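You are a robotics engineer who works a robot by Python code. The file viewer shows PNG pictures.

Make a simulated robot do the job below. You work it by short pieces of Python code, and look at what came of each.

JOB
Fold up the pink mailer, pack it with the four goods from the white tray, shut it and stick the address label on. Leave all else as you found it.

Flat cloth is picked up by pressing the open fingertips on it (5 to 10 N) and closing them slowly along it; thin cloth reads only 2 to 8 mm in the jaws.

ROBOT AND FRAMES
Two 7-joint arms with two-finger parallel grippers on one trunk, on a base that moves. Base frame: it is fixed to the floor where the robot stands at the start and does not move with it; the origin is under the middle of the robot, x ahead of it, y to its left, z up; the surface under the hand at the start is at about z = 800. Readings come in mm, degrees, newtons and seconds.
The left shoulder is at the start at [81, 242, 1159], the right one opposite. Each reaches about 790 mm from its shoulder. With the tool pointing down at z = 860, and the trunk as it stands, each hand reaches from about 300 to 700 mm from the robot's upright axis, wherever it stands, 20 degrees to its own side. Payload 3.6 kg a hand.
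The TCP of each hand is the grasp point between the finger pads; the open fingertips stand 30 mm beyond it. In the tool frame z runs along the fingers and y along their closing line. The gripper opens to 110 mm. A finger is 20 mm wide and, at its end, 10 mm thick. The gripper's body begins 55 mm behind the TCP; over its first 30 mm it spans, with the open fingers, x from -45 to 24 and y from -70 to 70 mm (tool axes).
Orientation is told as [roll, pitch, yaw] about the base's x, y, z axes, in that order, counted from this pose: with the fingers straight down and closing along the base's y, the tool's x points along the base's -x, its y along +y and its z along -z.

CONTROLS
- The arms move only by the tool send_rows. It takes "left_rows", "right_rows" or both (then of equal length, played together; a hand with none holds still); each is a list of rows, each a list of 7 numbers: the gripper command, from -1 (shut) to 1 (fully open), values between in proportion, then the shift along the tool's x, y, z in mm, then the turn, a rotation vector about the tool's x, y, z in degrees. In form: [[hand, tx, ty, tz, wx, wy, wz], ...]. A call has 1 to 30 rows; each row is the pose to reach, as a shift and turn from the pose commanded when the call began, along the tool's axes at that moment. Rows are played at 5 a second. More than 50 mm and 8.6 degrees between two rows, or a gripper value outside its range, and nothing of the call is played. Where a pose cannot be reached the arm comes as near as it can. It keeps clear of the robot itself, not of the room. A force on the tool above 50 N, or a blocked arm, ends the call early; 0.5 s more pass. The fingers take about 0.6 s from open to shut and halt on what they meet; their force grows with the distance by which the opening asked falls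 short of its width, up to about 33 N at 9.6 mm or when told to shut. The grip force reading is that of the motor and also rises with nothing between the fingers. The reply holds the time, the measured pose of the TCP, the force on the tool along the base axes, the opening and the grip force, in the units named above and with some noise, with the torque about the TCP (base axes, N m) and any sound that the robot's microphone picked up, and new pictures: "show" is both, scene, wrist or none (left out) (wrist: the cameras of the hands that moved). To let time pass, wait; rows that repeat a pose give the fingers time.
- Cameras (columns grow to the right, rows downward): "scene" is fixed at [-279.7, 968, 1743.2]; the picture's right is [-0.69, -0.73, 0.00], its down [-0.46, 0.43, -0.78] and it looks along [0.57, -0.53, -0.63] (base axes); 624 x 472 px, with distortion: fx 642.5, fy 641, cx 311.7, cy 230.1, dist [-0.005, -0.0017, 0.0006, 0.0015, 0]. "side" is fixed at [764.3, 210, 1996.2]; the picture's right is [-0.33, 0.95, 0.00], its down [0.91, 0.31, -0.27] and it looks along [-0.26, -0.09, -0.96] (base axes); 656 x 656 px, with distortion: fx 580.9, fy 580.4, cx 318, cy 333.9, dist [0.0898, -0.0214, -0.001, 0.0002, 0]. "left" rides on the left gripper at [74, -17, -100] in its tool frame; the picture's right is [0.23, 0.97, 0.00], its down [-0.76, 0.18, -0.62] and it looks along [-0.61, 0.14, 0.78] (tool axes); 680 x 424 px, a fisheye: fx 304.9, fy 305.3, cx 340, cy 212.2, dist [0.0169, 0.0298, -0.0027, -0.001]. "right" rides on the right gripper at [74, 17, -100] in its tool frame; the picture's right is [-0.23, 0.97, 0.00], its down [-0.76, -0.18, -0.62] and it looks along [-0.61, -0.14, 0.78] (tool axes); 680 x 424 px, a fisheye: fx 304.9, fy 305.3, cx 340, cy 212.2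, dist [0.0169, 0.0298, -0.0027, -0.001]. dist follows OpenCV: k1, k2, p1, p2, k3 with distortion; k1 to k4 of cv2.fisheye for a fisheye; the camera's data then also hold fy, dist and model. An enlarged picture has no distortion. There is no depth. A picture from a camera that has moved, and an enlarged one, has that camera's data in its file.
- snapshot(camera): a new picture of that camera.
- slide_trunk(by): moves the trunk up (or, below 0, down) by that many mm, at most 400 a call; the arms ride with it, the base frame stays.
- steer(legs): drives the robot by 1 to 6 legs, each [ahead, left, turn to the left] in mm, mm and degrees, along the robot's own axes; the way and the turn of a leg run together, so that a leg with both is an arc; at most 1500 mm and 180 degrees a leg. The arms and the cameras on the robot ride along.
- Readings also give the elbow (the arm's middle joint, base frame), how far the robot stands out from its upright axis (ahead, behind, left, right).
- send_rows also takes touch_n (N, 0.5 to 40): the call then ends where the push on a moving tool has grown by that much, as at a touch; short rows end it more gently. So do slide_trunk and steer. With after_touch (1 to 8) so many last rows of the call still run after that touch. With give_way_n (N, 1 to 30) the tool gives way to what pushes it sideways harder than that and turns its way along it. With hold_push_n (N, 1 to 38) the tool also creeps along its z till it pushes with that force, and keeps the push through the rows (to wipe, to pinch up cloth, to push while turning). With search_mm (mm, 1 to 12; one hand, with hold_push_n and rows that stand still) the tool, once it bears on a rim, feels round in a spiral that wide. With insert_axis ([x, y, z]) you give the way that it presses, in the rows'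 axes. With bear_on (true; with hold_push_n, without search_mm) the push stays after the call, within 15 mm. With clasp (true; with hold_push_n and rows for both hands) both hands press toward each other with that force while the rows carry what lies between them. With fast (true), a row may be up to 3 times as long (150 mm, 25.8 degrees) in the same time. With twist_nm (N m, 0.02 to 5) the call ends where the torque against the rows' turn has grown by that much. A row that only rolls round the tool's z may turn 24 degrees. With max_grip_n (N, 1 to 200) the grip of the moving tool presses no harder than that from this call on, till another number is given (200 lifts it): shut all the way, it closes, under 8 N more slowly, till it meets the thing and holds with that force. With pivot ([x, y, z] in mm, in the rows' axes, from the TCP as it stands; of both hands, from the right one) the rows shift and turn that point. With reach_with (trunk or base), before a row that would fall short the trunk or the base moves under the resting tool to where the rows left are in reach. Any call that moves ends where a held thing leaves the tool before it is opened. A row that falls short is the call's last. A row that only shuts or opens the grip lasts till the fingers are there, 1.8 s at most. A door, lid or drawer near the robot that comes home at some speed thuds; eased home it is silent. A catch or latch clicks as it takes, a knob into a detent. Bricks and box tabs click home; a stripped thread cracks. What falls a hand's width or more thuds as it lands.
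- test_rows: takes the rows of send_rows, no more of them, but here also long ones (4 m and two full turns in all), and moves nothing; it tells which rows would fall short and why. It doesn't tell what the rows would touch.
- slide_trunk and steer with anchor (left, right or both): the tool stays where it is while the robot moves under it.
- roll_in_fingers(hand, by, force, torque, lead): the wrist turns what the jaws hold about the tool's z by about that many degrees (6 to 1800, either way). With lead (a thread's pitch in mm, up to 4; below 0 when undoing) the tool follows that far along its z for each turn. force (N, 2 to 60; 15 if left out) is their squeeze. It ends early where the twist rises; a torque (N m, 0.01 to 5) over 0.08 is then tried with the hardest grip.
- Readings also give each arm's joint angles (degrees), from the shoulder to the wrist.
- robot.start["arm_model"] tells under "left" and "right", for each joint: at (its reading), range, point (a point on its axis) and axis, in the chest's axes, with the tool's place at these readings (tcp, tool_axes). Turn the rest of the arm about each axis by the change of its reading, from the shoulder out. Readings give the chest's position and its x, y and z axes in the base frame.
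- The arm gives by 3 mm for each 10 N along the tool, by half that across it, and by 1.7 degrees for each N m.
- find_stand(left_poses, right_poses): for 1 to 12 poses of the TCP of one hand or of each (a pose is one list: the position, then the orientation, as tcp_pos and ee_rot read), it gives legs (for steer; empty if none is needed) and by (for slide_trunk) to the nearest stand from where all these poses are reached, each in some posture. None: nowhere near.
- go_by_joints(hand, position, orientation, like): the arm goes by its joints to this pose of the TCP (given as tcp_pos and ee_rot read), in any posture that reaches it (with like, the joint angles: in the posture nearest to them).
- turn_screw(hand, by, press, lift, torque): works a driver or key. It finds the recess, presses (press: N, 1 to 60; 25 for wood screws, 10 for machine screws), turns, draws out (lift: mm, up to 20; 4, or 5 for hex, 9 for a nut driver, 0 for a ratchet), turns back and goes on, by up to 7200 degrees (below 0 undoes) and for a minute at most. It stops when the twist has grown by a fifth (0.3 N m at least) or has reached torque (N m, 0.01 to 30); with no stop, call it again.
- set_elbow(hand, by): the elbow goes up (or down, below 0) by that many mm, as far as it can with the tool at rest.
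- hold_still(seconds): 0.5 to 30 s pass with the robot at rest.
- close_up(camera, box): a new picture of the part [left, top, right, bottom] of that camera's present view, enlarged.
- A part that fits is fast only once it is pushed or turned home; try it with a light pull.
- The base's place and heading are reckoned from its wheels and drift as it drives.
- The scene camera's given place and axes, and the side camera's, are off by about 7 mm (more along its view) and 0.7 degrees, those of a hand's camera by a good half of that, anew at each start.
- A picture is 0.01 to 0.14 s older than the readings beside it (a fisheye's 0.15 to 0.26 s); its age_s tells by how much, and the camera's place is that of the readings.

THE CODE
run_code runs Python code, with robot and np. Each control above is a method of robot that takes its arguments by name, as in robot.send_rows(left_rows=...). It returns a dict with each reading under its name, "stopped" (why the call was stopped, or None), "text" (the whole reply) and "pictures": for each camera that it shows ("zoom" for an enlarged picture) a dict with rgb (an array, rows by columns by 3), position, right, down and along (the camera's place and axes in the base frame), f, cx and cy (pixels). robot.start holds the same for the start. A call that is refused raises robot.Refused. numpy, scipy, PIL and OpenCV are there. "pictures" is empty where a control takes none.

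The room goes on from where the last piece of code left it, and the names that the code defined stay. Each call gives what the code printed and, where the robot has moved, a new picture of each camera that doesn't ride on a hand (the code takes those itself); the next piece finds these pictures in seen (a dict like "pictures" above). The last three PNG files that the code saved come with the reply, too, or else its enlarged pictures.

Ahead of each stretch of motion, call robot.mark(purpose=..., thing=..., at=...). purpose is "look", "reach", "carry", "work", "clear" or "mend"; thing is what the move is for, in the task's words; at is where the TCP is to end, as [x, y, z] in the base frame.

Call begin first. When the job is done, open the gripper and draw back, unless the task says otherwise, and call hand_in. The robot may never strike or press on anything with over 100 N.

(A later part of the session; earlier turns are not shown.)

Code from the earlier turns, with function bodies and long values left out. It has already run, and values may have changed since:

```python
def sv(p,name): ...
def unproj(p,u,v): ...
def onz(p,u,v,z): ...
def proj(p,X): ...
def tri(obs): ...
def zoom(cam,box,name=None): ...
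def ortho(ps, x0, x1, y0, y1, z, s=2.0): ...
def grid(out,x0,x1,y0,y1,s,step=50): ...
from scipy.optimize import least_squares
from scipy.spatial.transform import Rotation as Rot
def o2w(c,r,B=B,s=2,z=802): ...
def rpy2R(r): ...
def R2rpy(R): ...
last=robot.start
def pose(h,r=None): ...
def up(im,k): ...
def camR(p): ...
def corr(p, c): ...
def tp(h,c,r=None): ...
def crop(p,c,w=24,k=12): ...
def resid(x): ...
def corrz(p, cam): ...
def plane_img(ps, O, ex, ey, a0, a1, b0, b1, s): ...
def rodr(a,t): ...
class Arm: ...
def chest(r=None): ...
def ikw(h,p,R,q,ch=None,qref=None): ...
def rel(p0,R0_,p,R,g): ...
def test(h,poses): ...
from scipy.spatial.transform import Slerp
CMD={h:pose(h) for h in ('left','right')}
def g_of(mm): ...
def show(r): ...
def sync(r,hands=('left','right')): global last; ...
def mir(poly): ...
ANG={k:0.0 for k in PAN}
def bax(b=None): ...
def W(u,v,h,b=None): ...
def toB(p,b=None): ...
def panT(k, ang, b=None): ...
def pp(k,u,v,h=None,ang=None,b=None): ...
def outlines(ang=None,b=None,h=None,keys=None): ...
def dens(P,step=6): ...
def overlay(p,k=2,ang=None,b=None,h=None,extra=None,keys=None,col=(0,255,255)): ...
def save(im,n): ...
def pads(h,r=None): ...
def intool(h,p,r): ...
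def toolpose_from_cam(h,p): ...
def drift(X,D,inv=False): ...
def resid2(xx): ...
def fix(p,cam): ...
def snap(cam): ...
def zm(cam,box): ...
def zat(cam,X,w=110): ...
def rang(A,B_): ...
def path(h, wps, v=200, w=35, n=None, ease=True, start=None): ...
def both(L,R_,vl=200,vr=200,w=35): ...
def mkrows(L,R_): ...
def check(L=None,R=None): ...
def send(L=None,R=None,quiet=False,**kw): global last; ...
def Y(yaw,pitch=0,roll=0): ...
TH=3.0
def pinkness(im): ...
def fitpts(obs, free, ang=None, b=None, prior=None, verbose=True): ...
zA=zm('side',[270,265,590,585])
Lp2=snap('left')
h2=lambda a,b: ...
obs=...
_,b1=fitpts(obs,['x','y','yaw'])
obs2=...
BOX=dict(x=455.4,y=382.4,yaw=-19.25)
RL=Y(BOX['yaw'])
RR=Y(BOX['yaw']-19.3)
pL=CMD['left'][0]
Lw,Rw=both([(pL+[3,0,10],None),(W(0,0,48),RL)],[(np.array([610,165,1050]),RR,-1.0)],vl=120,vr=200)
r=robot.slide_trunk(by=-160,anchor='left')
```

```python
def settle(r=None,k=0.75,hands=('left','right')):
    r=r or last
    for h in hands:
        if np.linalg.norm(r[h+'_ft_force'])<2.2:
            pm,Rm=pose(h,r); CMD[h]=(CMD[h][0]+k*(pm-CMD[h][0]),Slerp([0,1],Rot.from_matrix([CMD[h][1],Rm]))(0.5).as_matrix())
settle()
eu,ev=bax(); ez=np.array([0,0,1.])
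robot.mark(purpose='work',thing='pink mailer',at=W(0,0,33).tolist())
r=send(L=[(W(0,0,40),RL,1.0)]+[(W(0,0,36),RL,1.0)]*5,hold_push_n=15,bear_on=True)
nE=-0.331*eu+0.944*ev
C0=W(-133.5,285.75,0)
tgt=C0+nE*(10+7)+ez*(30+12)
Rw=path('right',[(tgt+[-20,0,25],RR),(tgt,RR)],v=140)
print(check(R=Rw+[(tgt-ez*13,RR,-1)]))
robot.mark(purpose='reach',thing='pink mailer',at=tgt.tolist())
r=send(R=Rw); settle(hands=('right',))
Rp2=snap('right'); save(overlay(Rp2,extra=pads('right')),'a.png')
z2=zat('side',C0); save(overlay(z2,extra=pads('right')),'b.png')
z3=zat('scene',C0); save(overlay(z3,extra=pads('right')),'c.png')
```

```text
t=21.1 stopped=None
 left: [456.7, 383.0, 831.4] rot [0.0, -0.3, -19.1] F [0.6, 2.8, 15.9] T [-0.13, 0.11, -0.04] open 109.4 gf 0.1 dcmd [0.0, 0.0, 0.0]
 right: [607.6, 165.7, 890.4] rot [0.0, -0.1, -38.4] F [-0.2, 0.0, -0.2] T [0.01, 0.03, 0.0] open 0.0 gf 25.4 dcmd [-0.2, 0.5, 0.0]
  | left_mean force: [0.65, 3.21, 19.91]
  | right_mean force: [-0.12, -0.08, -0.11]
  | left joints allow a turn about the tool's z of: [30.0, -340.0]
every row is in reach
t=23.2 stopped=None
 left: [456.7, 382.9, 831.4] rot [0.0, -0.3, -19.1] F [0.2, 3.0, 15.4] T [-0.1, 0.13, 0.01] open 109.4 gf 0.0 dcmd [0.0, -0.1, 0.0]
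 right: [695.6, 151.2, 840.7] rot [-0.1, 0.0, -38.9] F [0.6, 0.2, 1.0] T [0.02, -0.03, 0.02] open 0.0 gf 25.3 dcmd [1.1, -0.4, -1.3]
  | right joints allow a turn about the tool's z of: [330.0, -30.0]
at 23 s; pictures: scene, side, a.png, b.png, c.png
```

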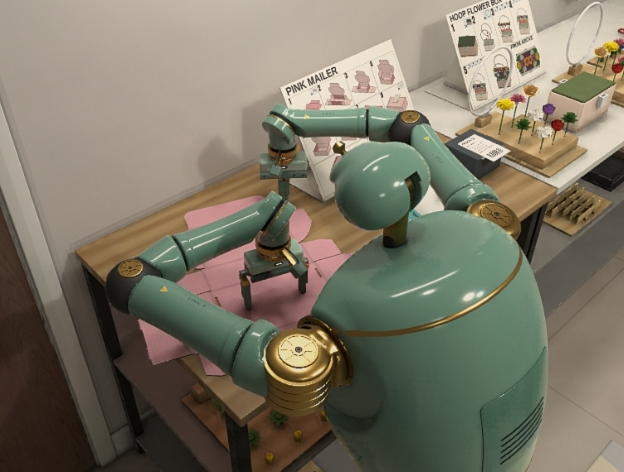

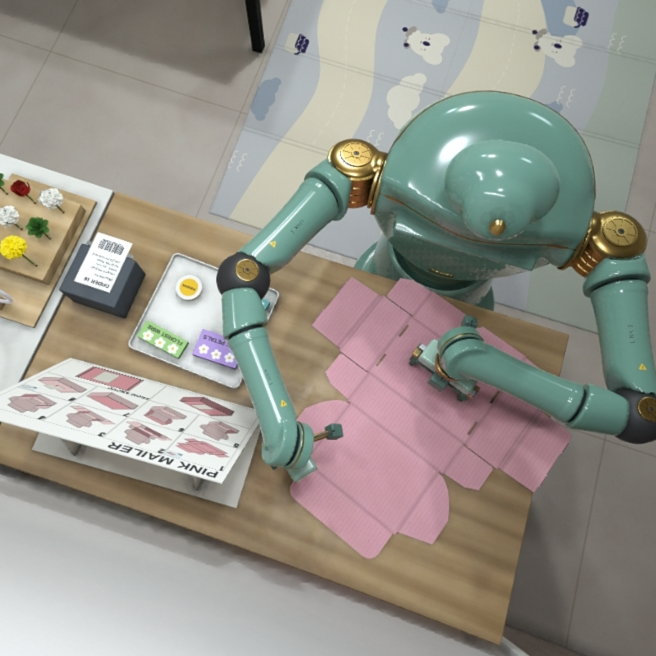

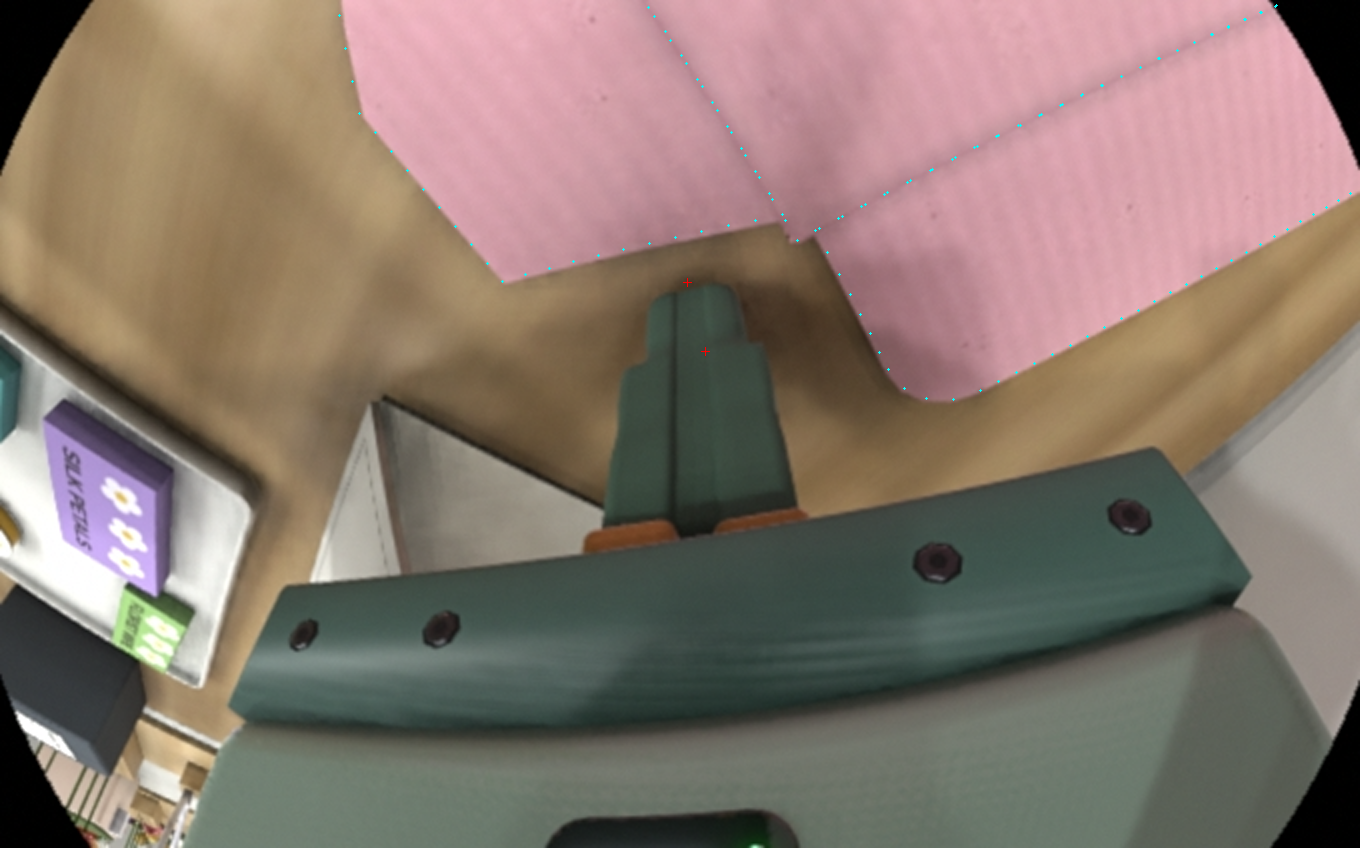

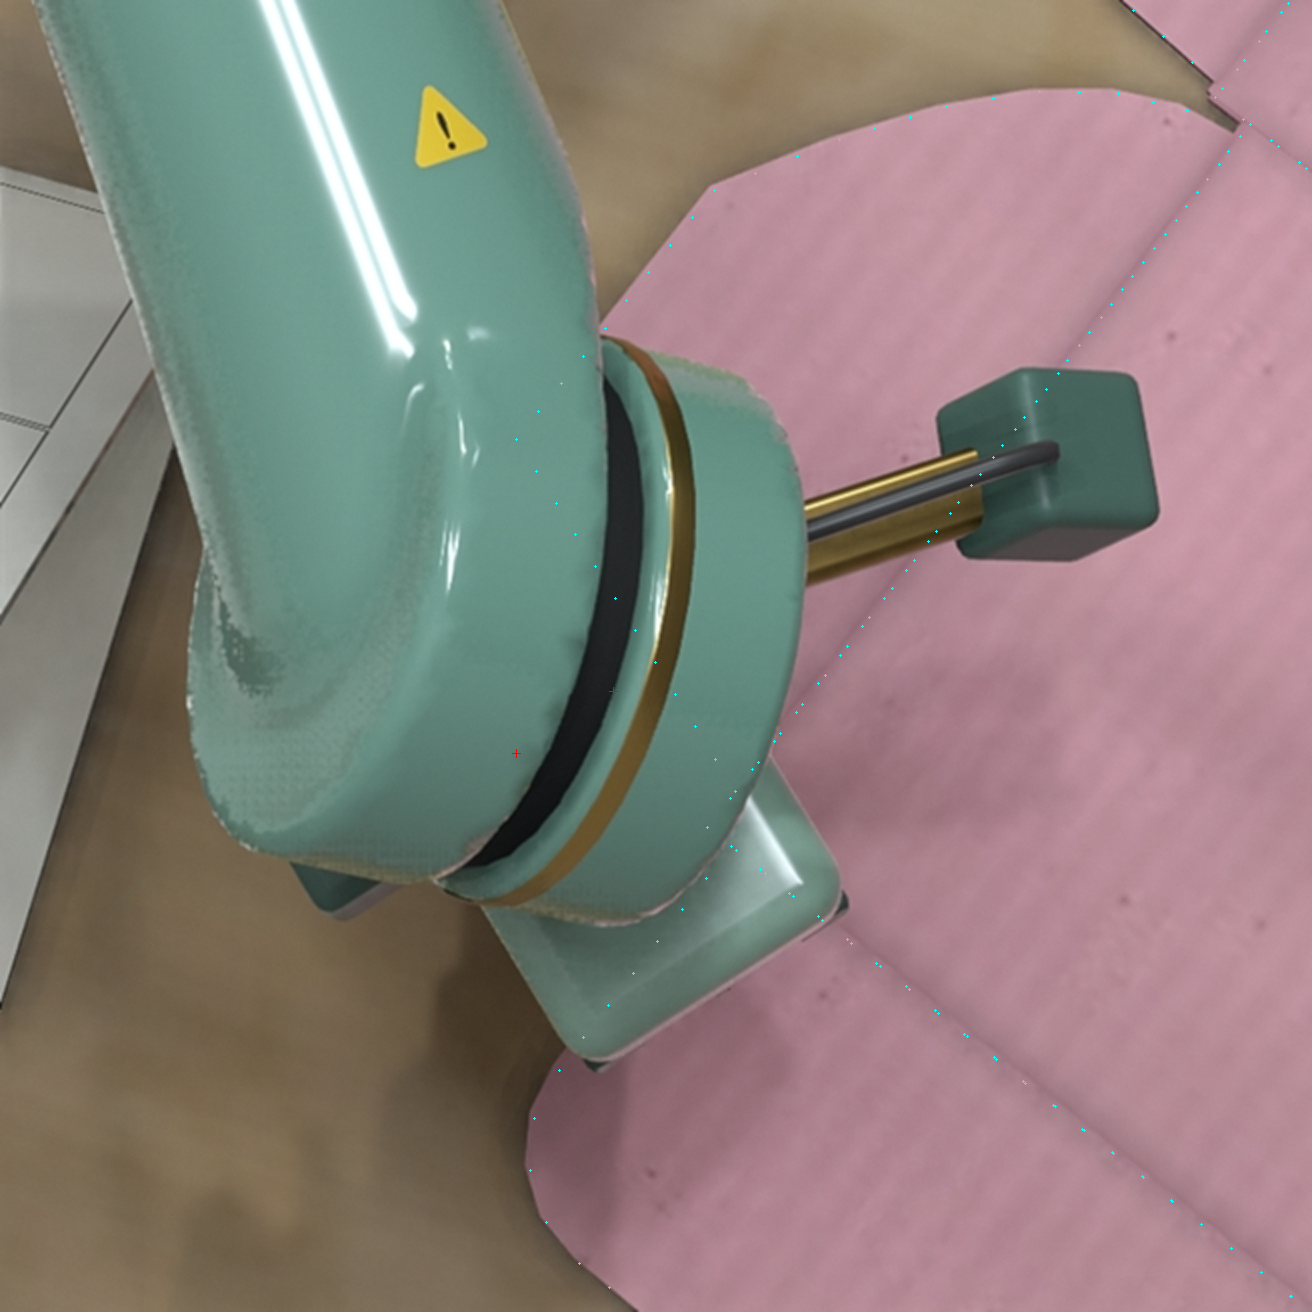

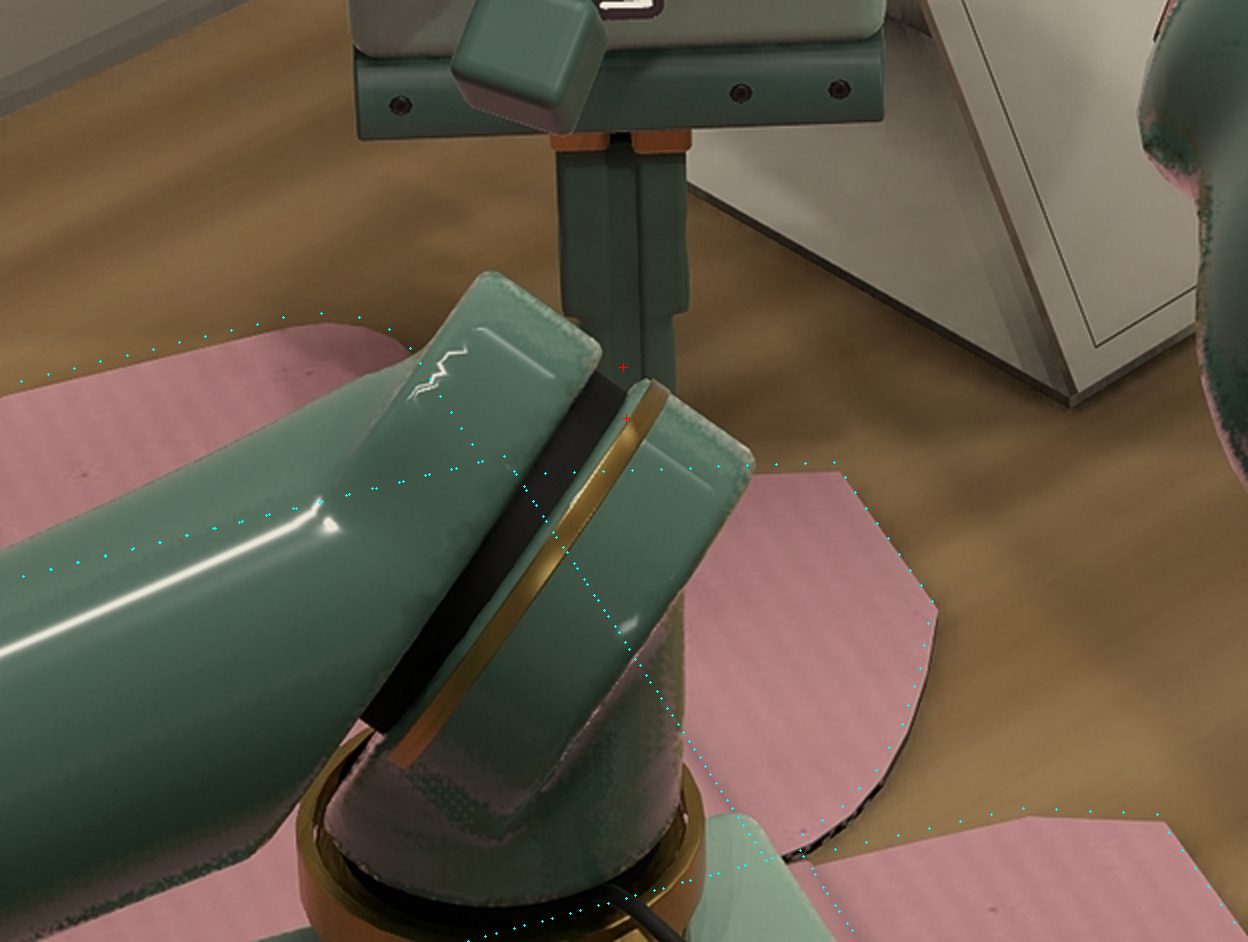

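```python
def touch(h,delta,n=3,v=12,**kw):
    p0,Rr=CMD[h]; d=np.array(delta,float)
    rows=path(h,[(p0+d,Rr)],v=v,ease=False)
    r=send(**{'L' if h=='left' else 'R':rows},touch_n=n,quiet=True,**kw)
    if r['stopped']:
        u=d/np.linalg.norm(d); CMD[h]=(p0+u*((pose(h,r)[0]-p0)@u),Rr)
    show(r); return r
r=touch('right',[0,0,-15],n=2.5,v=10)
if r['stopped']:
    r=touch('right',-nE*12,n=3,v=8)
print(toB(pads('right')).round(1), (pose('right')[0]-C0)@nE)
Rp2=snap('right'); save(overlay(Rp2,extra=pads('right')),'a.png')
```

```text
t=25.4 stopped=stopped in row 8 (right hand): the force on the tool changed by as much as was asked; the commanded pose now lies on the row's line, as far along as the tool got
 left: [456.6, 382.9, 831.4] rot [0.0, -0.3, -19.1] F [0.7, 2.9, 14.4] T [-0.09, 0.11, -0.03] open 109.4 gf 0.0 dcmd [-0.1, -0.1, 0.0]
 right: [695.6, 150.8, 830.1] rot [-0.1, 0.0, -38.9] F [0.6, 0.5, -0.3] T [0.0, 0.02, 0.01] open 0.0 gf 25.0 dcmd [0.3, -0.5, 0.0]
  | right joints allow a turn about the tool's z of: [330.0, -30.0]
  | stopped in row 8 (right hand): the force on the tool changed by as much as was asked; the commanded pose now lies on the row's line, as far along as the tool got
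t=27.4 stopped=stopped in row 8 (right hand): the force on the tool changed by as much as was asked; the commanded pose now lies on the row's line, as far along as the tool got
 left: [456.7, 382.9, 831.4] rot [0.0, -0.3, -19.1] F [0.2, 4.1, 14.7] T [-0.11, 0.14, -0.03] open 109.4 gf 0.0 dcmd [0.0, -0.1, 0.0]
 right: [689.8, 156.5, 830.1] rot [-0.1, -0.1, -38.9] F [1.7, -1.4, -0.6] T [-0.01, -0.04, 0.0] open 0.0 gf 25.1 dcmd [0.4, 0.5, 0.0]
  | right joints allow a turn about the tool's z of: [320.0, -30.0]
  | stopped in row 8 (right hand): the force on the tool changed by as much as was asked; the commanded pose now lies on the row's line, as far along as the tool got
[[-1.329e+02  2.869e+02  1.000e-01]
 [-1.393e+02  3.048e+02  1.000e-01]
 [-1.329e+02  2.869e+02  1.000e-01]
 [-1.393e+02  3.048e+02  1.000e-01]] 10.284638122126887
at 27 s; pictures: scene, side, a.png
```

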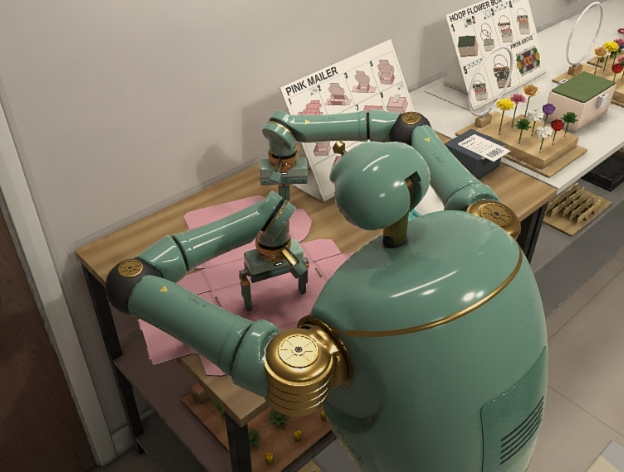

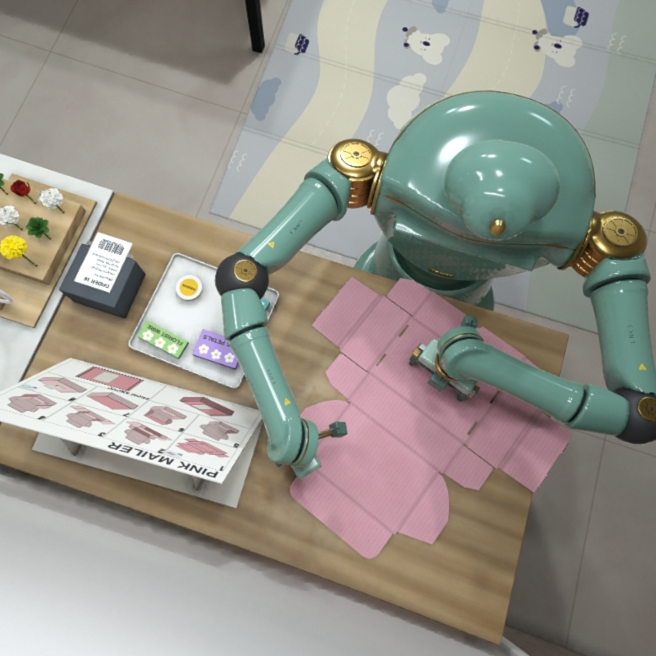

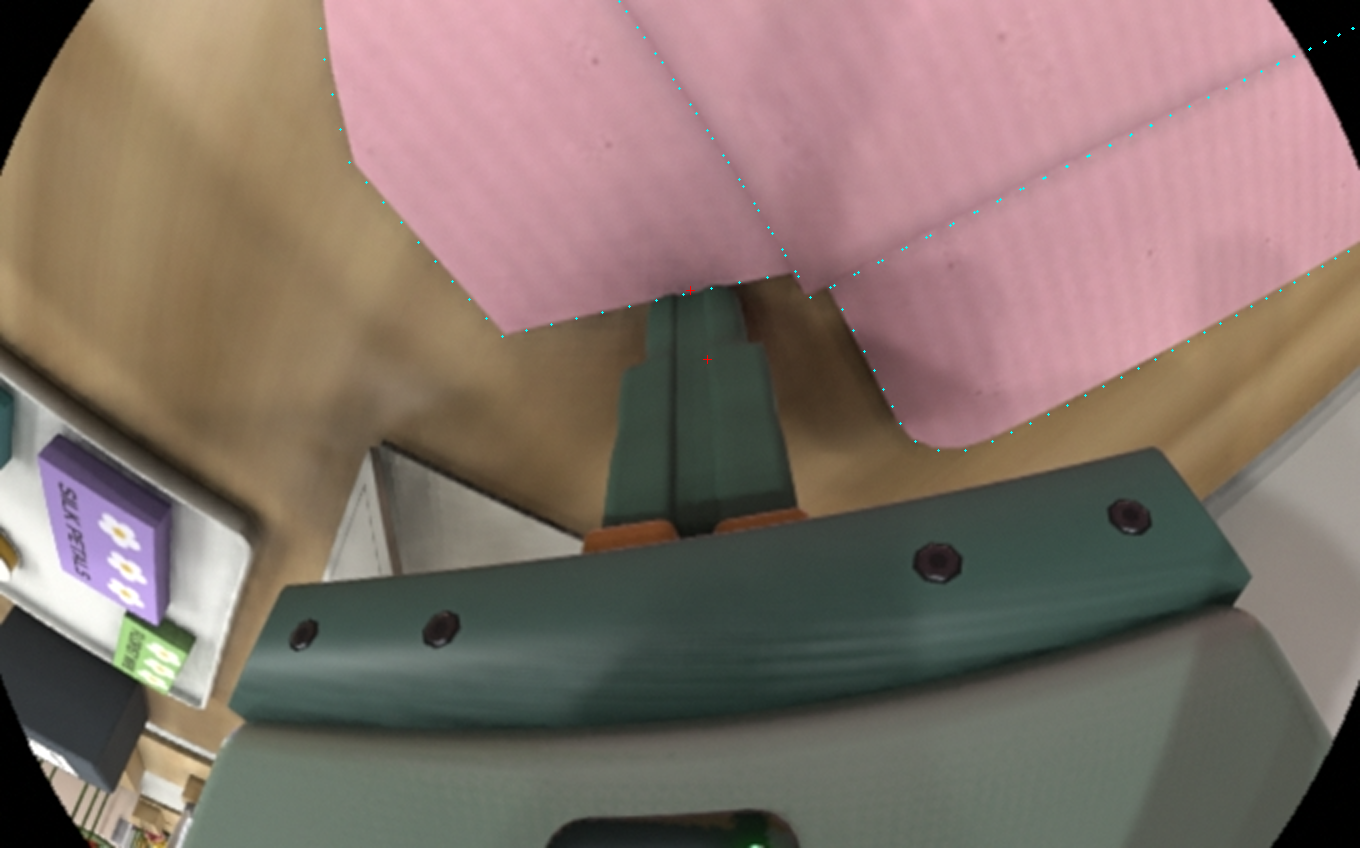

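```python
pR0=CMD['right'][0].copy()
def Clid(th): return pp('flR',-133.5,285.75,0,dict(back=th))
rows=[(pR0-nE*0.8,RR,-1)]
for th in (0.4,1.2,2.5,4.5,7,9.5,12,14,15):
    rows.append((pR0+Clid(th)-Clid(0)-nE*(1.0+0.1*th),RR,-1))
robot.mark(purpose='work',thing='pink mailer',at=rows[-1][0].tolist())
r=send(R=rows)
Rp2=snap('right'); save(overlay(Rp2,ang=dict(back=15),extra=pads('right')),'a.png')
z3=zat('scene',W(0,200,30),200); save(overlay(z3,ang=dict(back=15)),'c.png')
```

```text
t=29.8 stopped=None
 left: [456.5, 382.8, 831.4] rot [0.0, -0.3, -19.2] F [-0.2, 3.5, 15.8] T [-0.12, 0.08, -0.04] open 109.5 gf 0.0 dcmd [-0.2, -0.2, 0.0]
 right: [681.3, 161.3, 884.9] rot [0.0, -0.1, -38.3] F [1.0, -0.7, 0.6] T [0.01, -0.01, -0.02] open 0.0 gf 25.7 dcmd [0.2, 1.5, 0.5]
  | right joints allow a turn about the tool's z of: [330.0, -30.0]
at 30 s; pictures: scene, side, a.png, c.png
```

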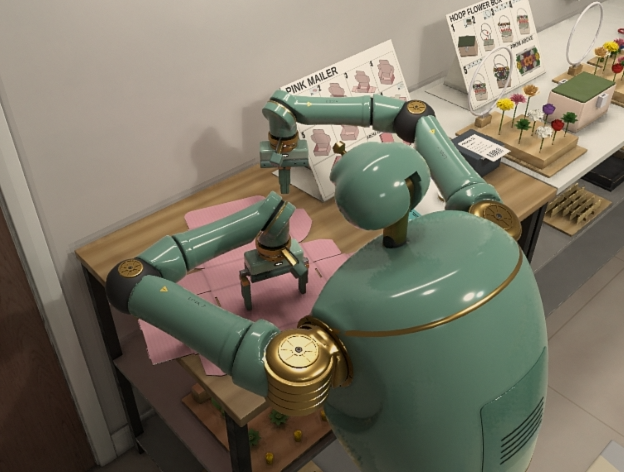

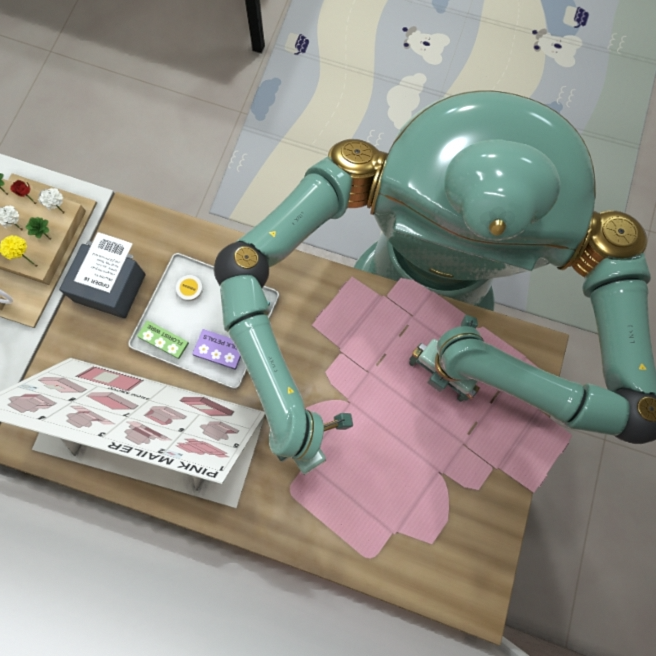

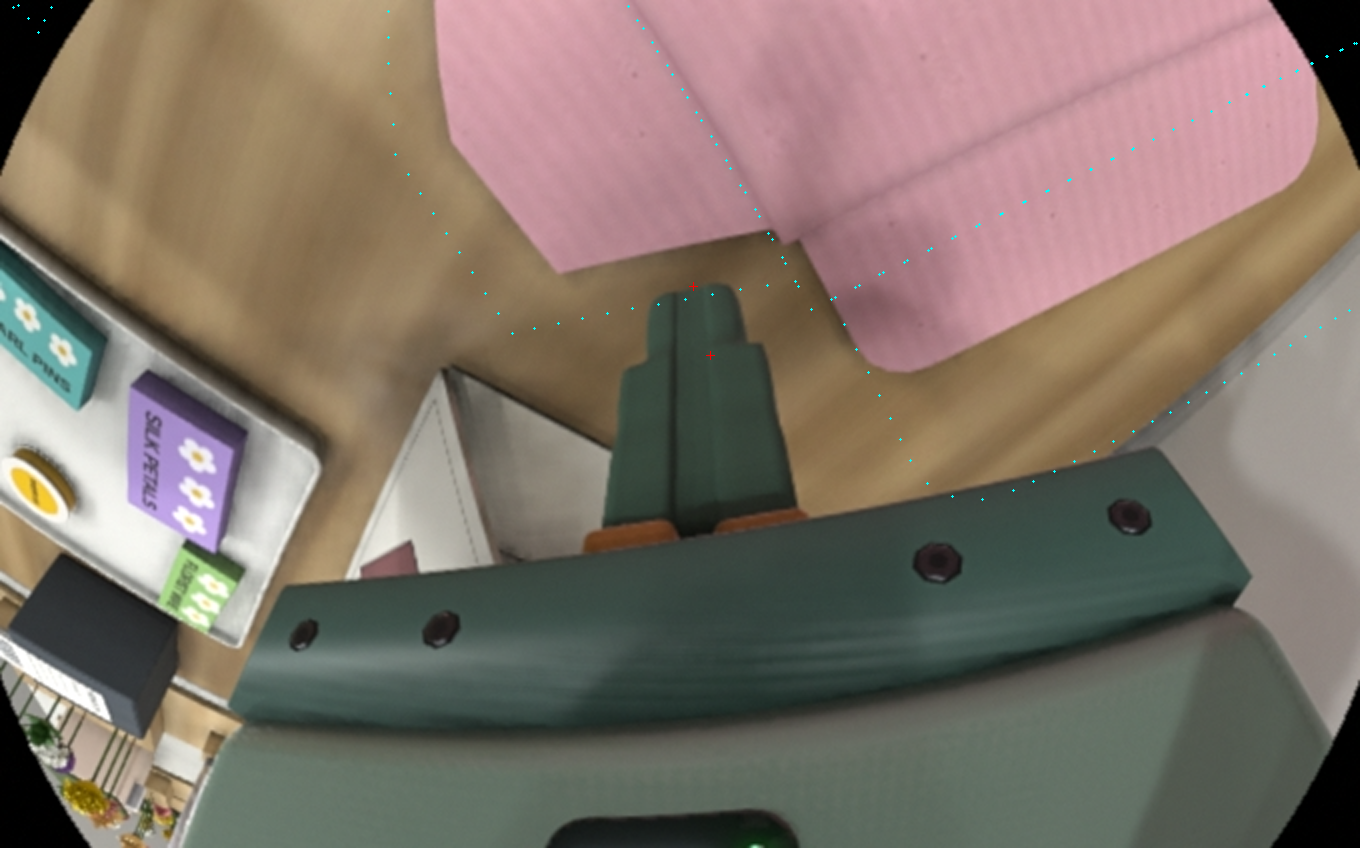

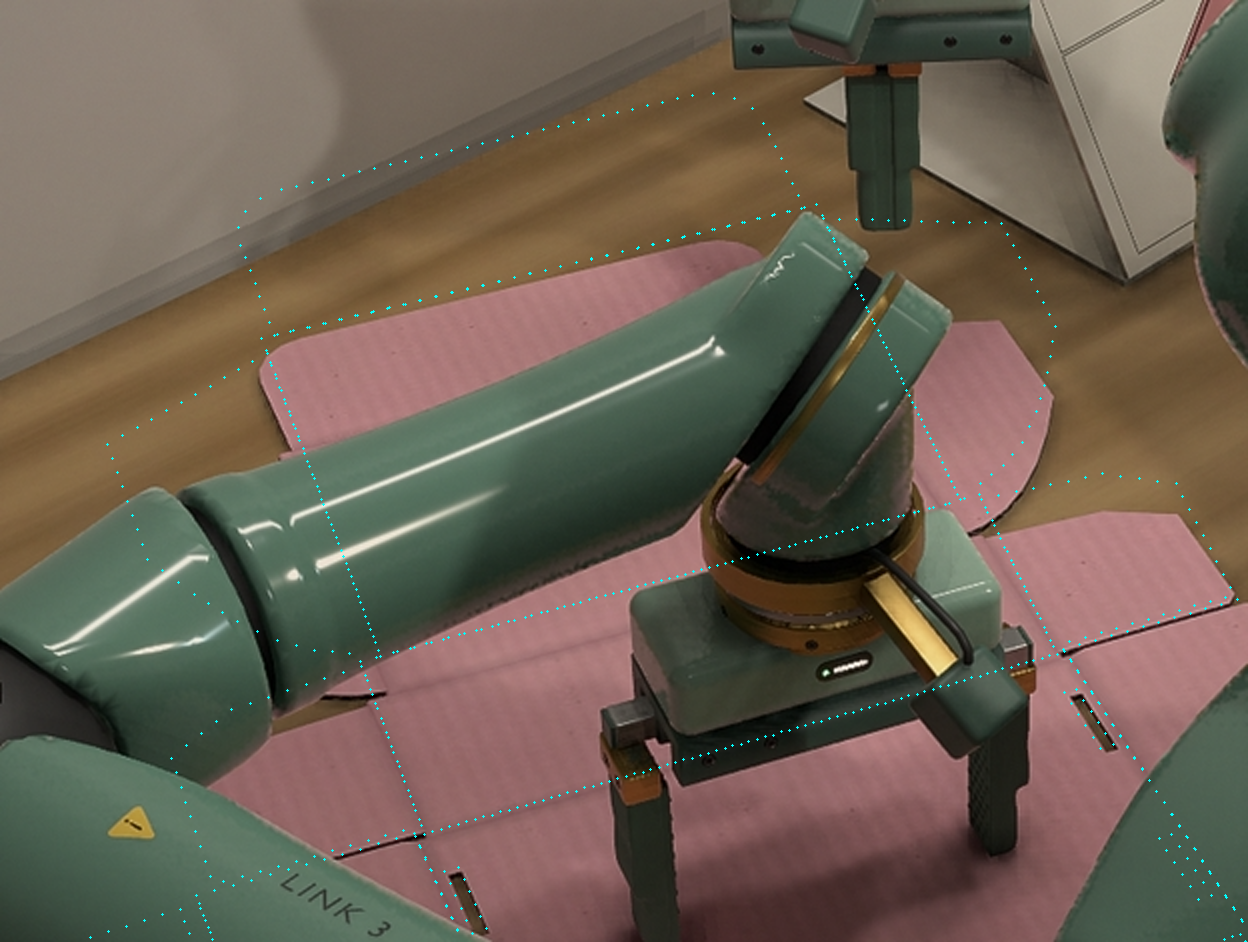

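```python
settle(hands=('right',))
obs=[(Rp2,h2(560,273),'flR',(-175.5,271,3)),(Rp2,h2(773,231),'flR',(-110,294,3)),(Rp2,h2(452,143),'flR',(-175.5,217,3))]
fitpts(obs,['x','y'])
def tcp_for(pt,R,c): return np.array(pt,float)-R@np.array(c,float)
RP=Y(BOX['yaw']-19.3-90,roll=-2.5)
tgt=tcp_for(C0+nE*5+ez*6,RP,(0,55,30))
Rw=path('right',[(tgt+ez*18,RP,1.0),(tgt,RP,1.0)],v=80,w=38)
print(check(R=Rw))
robot.mark(purpose='mend',thing='pink mailer',at=tgt.tolist())
r=send(R=Rw); settle(hands=('right',))
Rp2=snap('right'); save(overlay(Rp2,extra=pads('right')),'a.png')
print(toB(pads('right')).round(1))
```

```text
{'x': 455.4, 'y': 380.6} res mm [0.7 0.8 0.2]
every row is in reach
t=32.9 stopped=None
 left: [456.5, 382.7, 831.4] rot [0.0, -0.3, -19.2] F [-0.3, 2.0, 15.1] T [-0.11, 0.1, -0.06] open 109.5 gf 0.1 dcmd [-0.2, -0.3, 0.0]
 right: [642.0, 191.3, 836.9] rot [-2.3, -0.1, -128.5] F [-1.0, -0.3, -0.1] T [0.01, -0.01, -0.02] open 108.6 gf 0.0 dcmd [-1.1, -1.2, -1.5]
  | right joints allow a turn about the tool's z of: [230.0, -140.0]
[[-127.5  292.4    4.7]
 [-145.4  286.1    4.8]
 [ -91.7  189.9    9.1]
 [-109.6  183.7    9.1]]
at 33 s; pictures: scene, side, a.png
```

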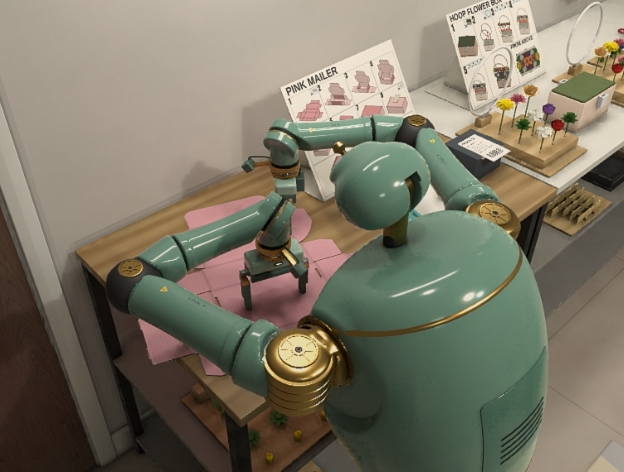

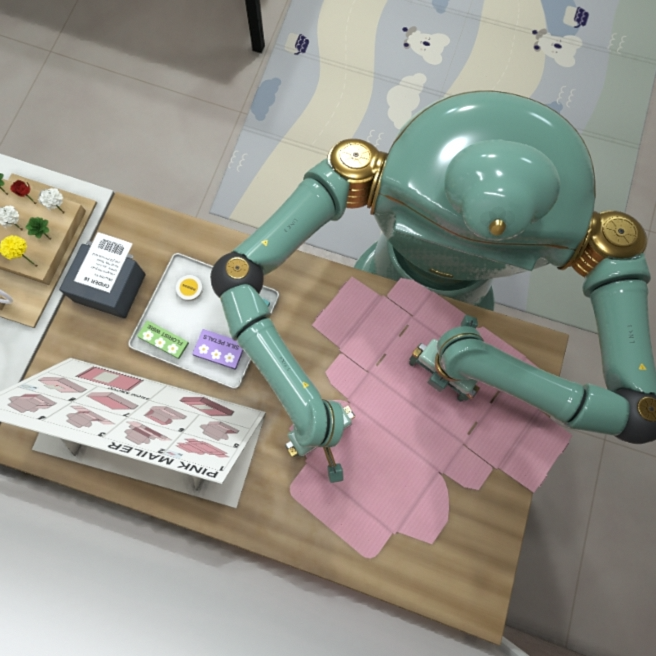

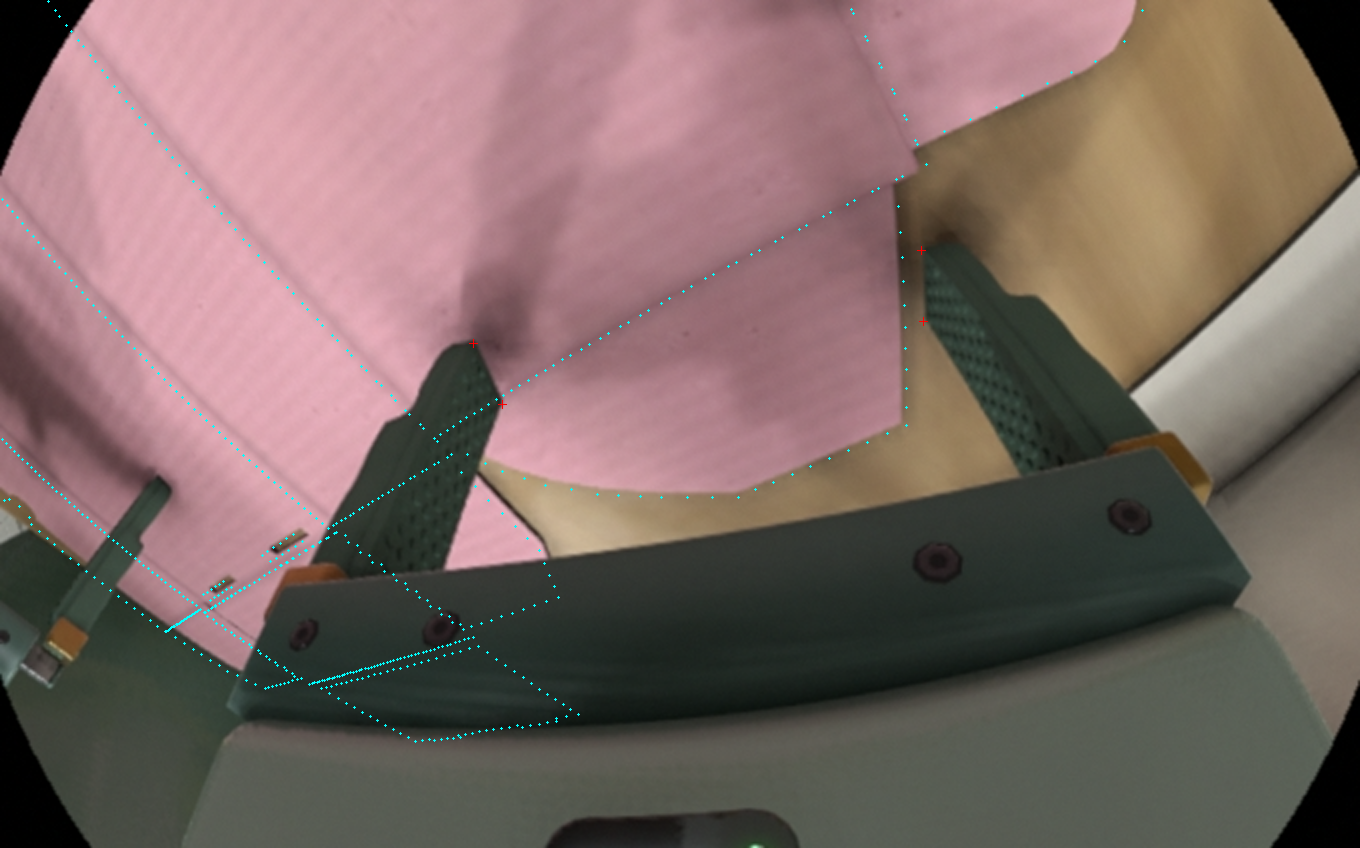

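```python
robot.mark(purpose='work',thing='pink mailer',at=(pose('right')[0]-nE*7).tolist())
r=touch('right',[0,0,-9],n=2.5,v=8)
if r['stopped']:
    r=touch('right',-nE*11,n=3,v=8)
print(toB(pads('right')).round(1))
pR0=CMD['right'][0].copy(); RP=CMD['right'][1]
r=send(R=[(pR0-nE*1.5,RP,1.0)]*3)
```

```text
t=34.7 stopped=stopped in row 6 (right hand): the force on the tool changed by as much as was asked; the commanded pose now lies on the row's line, as far along as the tool got
 left: [456.4, 382.7, 831.4] rot [0.0, -0.3, -19.2] F [0.2, 2.7, 14.3] T [-0.11, 0.12, -0.02] open 109.5 gf 0.0 dcmd [-0.3, -0.3, 0.0]
 right: [642.4, 192.1, 832.3] rot [-2.2, -0.1, -128.5] F [0.3, -0.7, 1.3] T [-0.06, -0.01, -0.04] open 108.6 gf 0.0 dcmd [0.1, 0.5, 0.0]
  | right joints allow a turn about the tool's z of: [230.0, -140.0]
  | stopped in row 6 (right hand): the force on the tool changed by as much as was asked; the commanded pose now lies on the row's line, as far along as the tool got
t=36.3 stopped=stopped in row 5 (right hand): the force on the tool changed by as much as was asked; the commanded pose now lies on the row's line, as far along as the tool got
 left: [456.5, 382.7, 831.4] rot [0.0, -0.3, -19.2] F [-0.1, 3.0, 16.0] T [-0.1, 0.12, -0.06] open 109.5 gf 0.0 dcmd [-0.2, -0.3, 0.0]
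 right: [638.6, 193.6, 831.7] rot [-2.1, 0.2, -128.6] F [-0.6, -1.5, 0.1] T [0.02, 0.01, 0.01] open 108.7 gf 0.2 dcmd [-0.5, -0.6, -0.6]
  | right joints allow a turn about the tool's z of: [230.0, -140.0]
  | stopped in row 5 (right hand): the force on the tool changed by as much as was asked; the commanded pose now lies on the row's line, as far along as the tool got
[[-1.264e+02  2.886e+02 -2.000e-01]
 [-1.443e+02  2.823e+02 -3.000e-01]
 [-9.040e+01  1.861e+02  3.700e+00]
 [-1.084e+02  1.798e+02  3.700e+00]]
t=37.0 stopped=None
 left: [456.5, 382.7, 831.4] rot [0.0, -0.3, -19.2] F [0.2, 3.4, 15.7] T [-0.1, 0.11, -0.03] open 109.5 gf 0.1 dcmd [-0.2, -0.3, 0.0]
 right: [638.5, 193.9, 831.6] rot [-2.1, 0.2, -128.7] F [2.3, -3.0, 2.9] T [-0.2, -0.2, -0.09] open 108.9 gf 1.4 dcmd [0.6, -1.2, -0.7]
  | left_mean force: [0.15, 3.68, 15.3]
  | right_mean force: [1.74, -2.7, 2.47]
  | right joints allow a turn about the tool's z of: [230.0, -140.0]
at 37 s; pictures: scene, side
```

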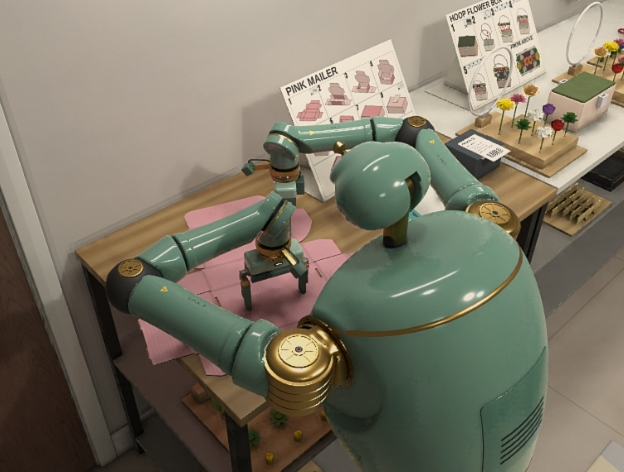

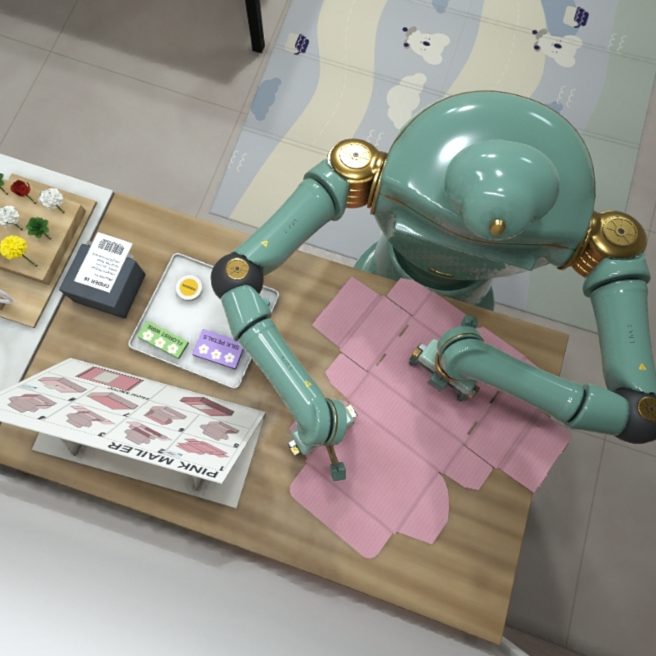

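```python
rows=[(pR0-nE*3+ez*0.5,RP,1.0),(pR0-nE*4+ez*0.7,RP,1.0),(pR0-nE*4.2+ez*2,RP,1.0),(pR0-nE*4.4+ez*4,RP,1.0)]+[(pR0-nE*4.5+ez*7,RP,1.0)]*3
r=send(R=rows)
Rp2=snap('right'); save(overlay(Rp2,extra=pads('right')),'a.png')
print(toB(pads('right')).round(1))
```

```text
t=38.5 stopped=None
 left: [456.3, 382.8, 831.4] rot [0.0, -0.1, -19.3] F [-1.7, 1.6, 15.7] T [0.05, 0.13, -0.02] open 109.8 gf 0.1 dcmd [-0.4, -0.2, 0.0]
 right: [638.4, 194.8, 838.6] rot [-2.1, 0.3, -128.7] F [4.3, -3.7, -1.2] T [-0.14, -0.13, -0.05] open 109.6 gf 3.1 dcmd [2.9, -2.2, -0.7]
  | left_mean force: [-2.46, 1.81, 15.4]
  | right_mean force: [4.56, -5.06, -0.09]
  | right joints allow a turn about the tool's z of: [230.0, -140.0]
[[-125.5  288.4    6.7]
 [-143.4  282.1    6.6]
 [ -89.1  185.2   10.7]
 [-107.   178.8   10.6]]
at 39 s; pictures: scene, side, a.png
```

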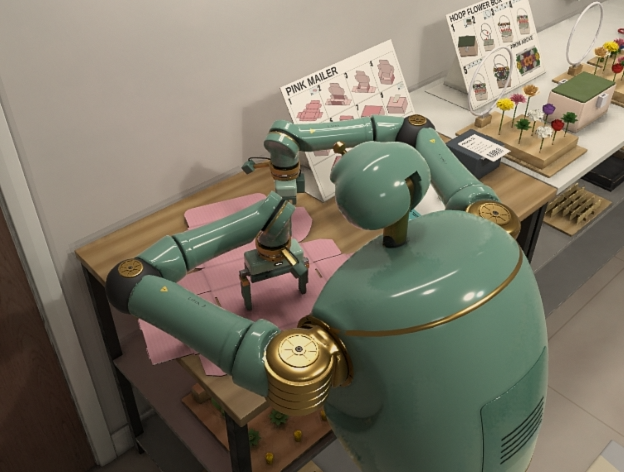

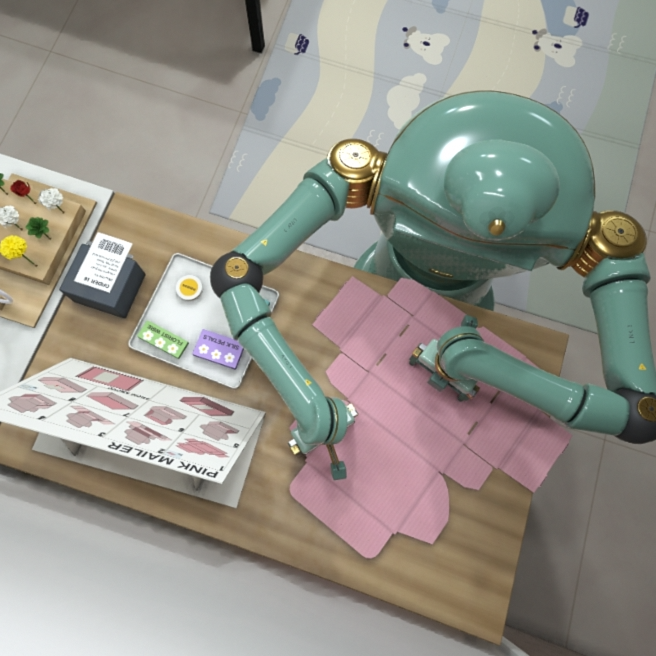

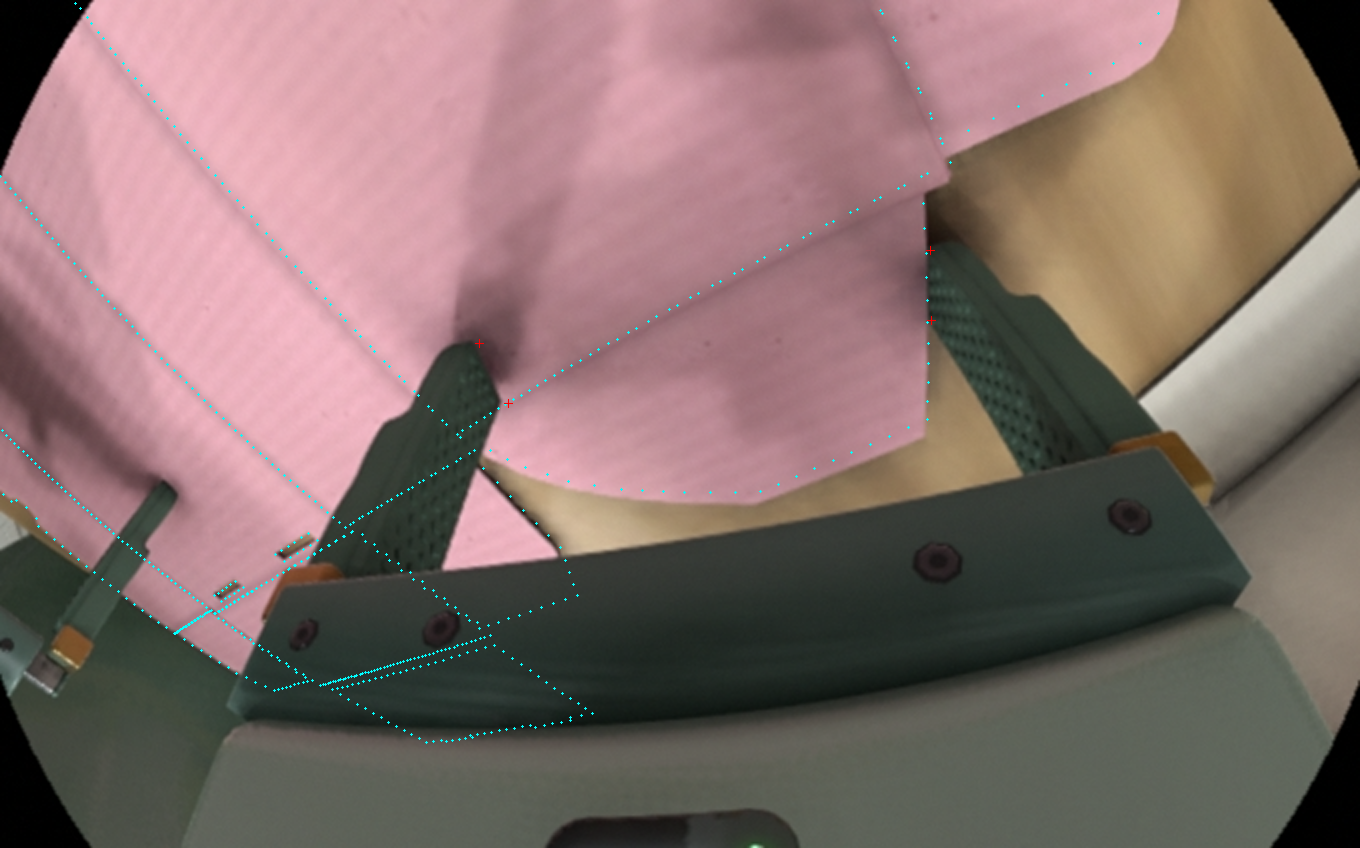

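```python
rows=[]
for th in (3.5,6,9,13,17,21,25,29,32.5,35):
    rad=nE*np.cos(np.radians(th))+ez*np.sin(np.radians(th))
    rows.append((pR0+Clid(th)-Clid(0)-rad*4.5,RP,1.0))
rows+= [rows[-1]]*2
print(check(R=rows))
robot.mark(purpose='work',thing='pink mailer',at=rows[-1][0].tolist())
r=send(R=rows)
Rp2=snap('right'); save(overlay(Rp2,ang=dict(back=35),extra=pads('right')),'a.png')
z3=zat('scene',W(0,160,70),220); save(overlay(z3,ang=dict(back=35)),'c.png')
```

```text
every row is in reach
t=41.0 stopped=None
 left: [456.2, 382.9, 831.4] rot [0.0, -0.2, -19.3] F [-1.7, -0.4, 14.8] T [0.02, 0.08, -0.05] open 110.1 gf 0.1 dcmd [-0.5, -0.1, 0.0]
 right: [601.0, 207.8, 950.6] rot [-2.5, 0.1, -128.5] F [0.1, -0.6, 0.2] T [-0.01, 0.01, -0.03] open 108.2 gf 0.1 dcmd [-0.2, -0.9, 0.5]
  | left_mean force: [-1.11, 0.1, 15.18]
  | right_mean force: [-0.17, 0.06, -0.01]
  | right joints allow a turn about the tool's z of: [230.0, -130.0]
at 41 s; pictures: scene, side, a.png, c.png
```

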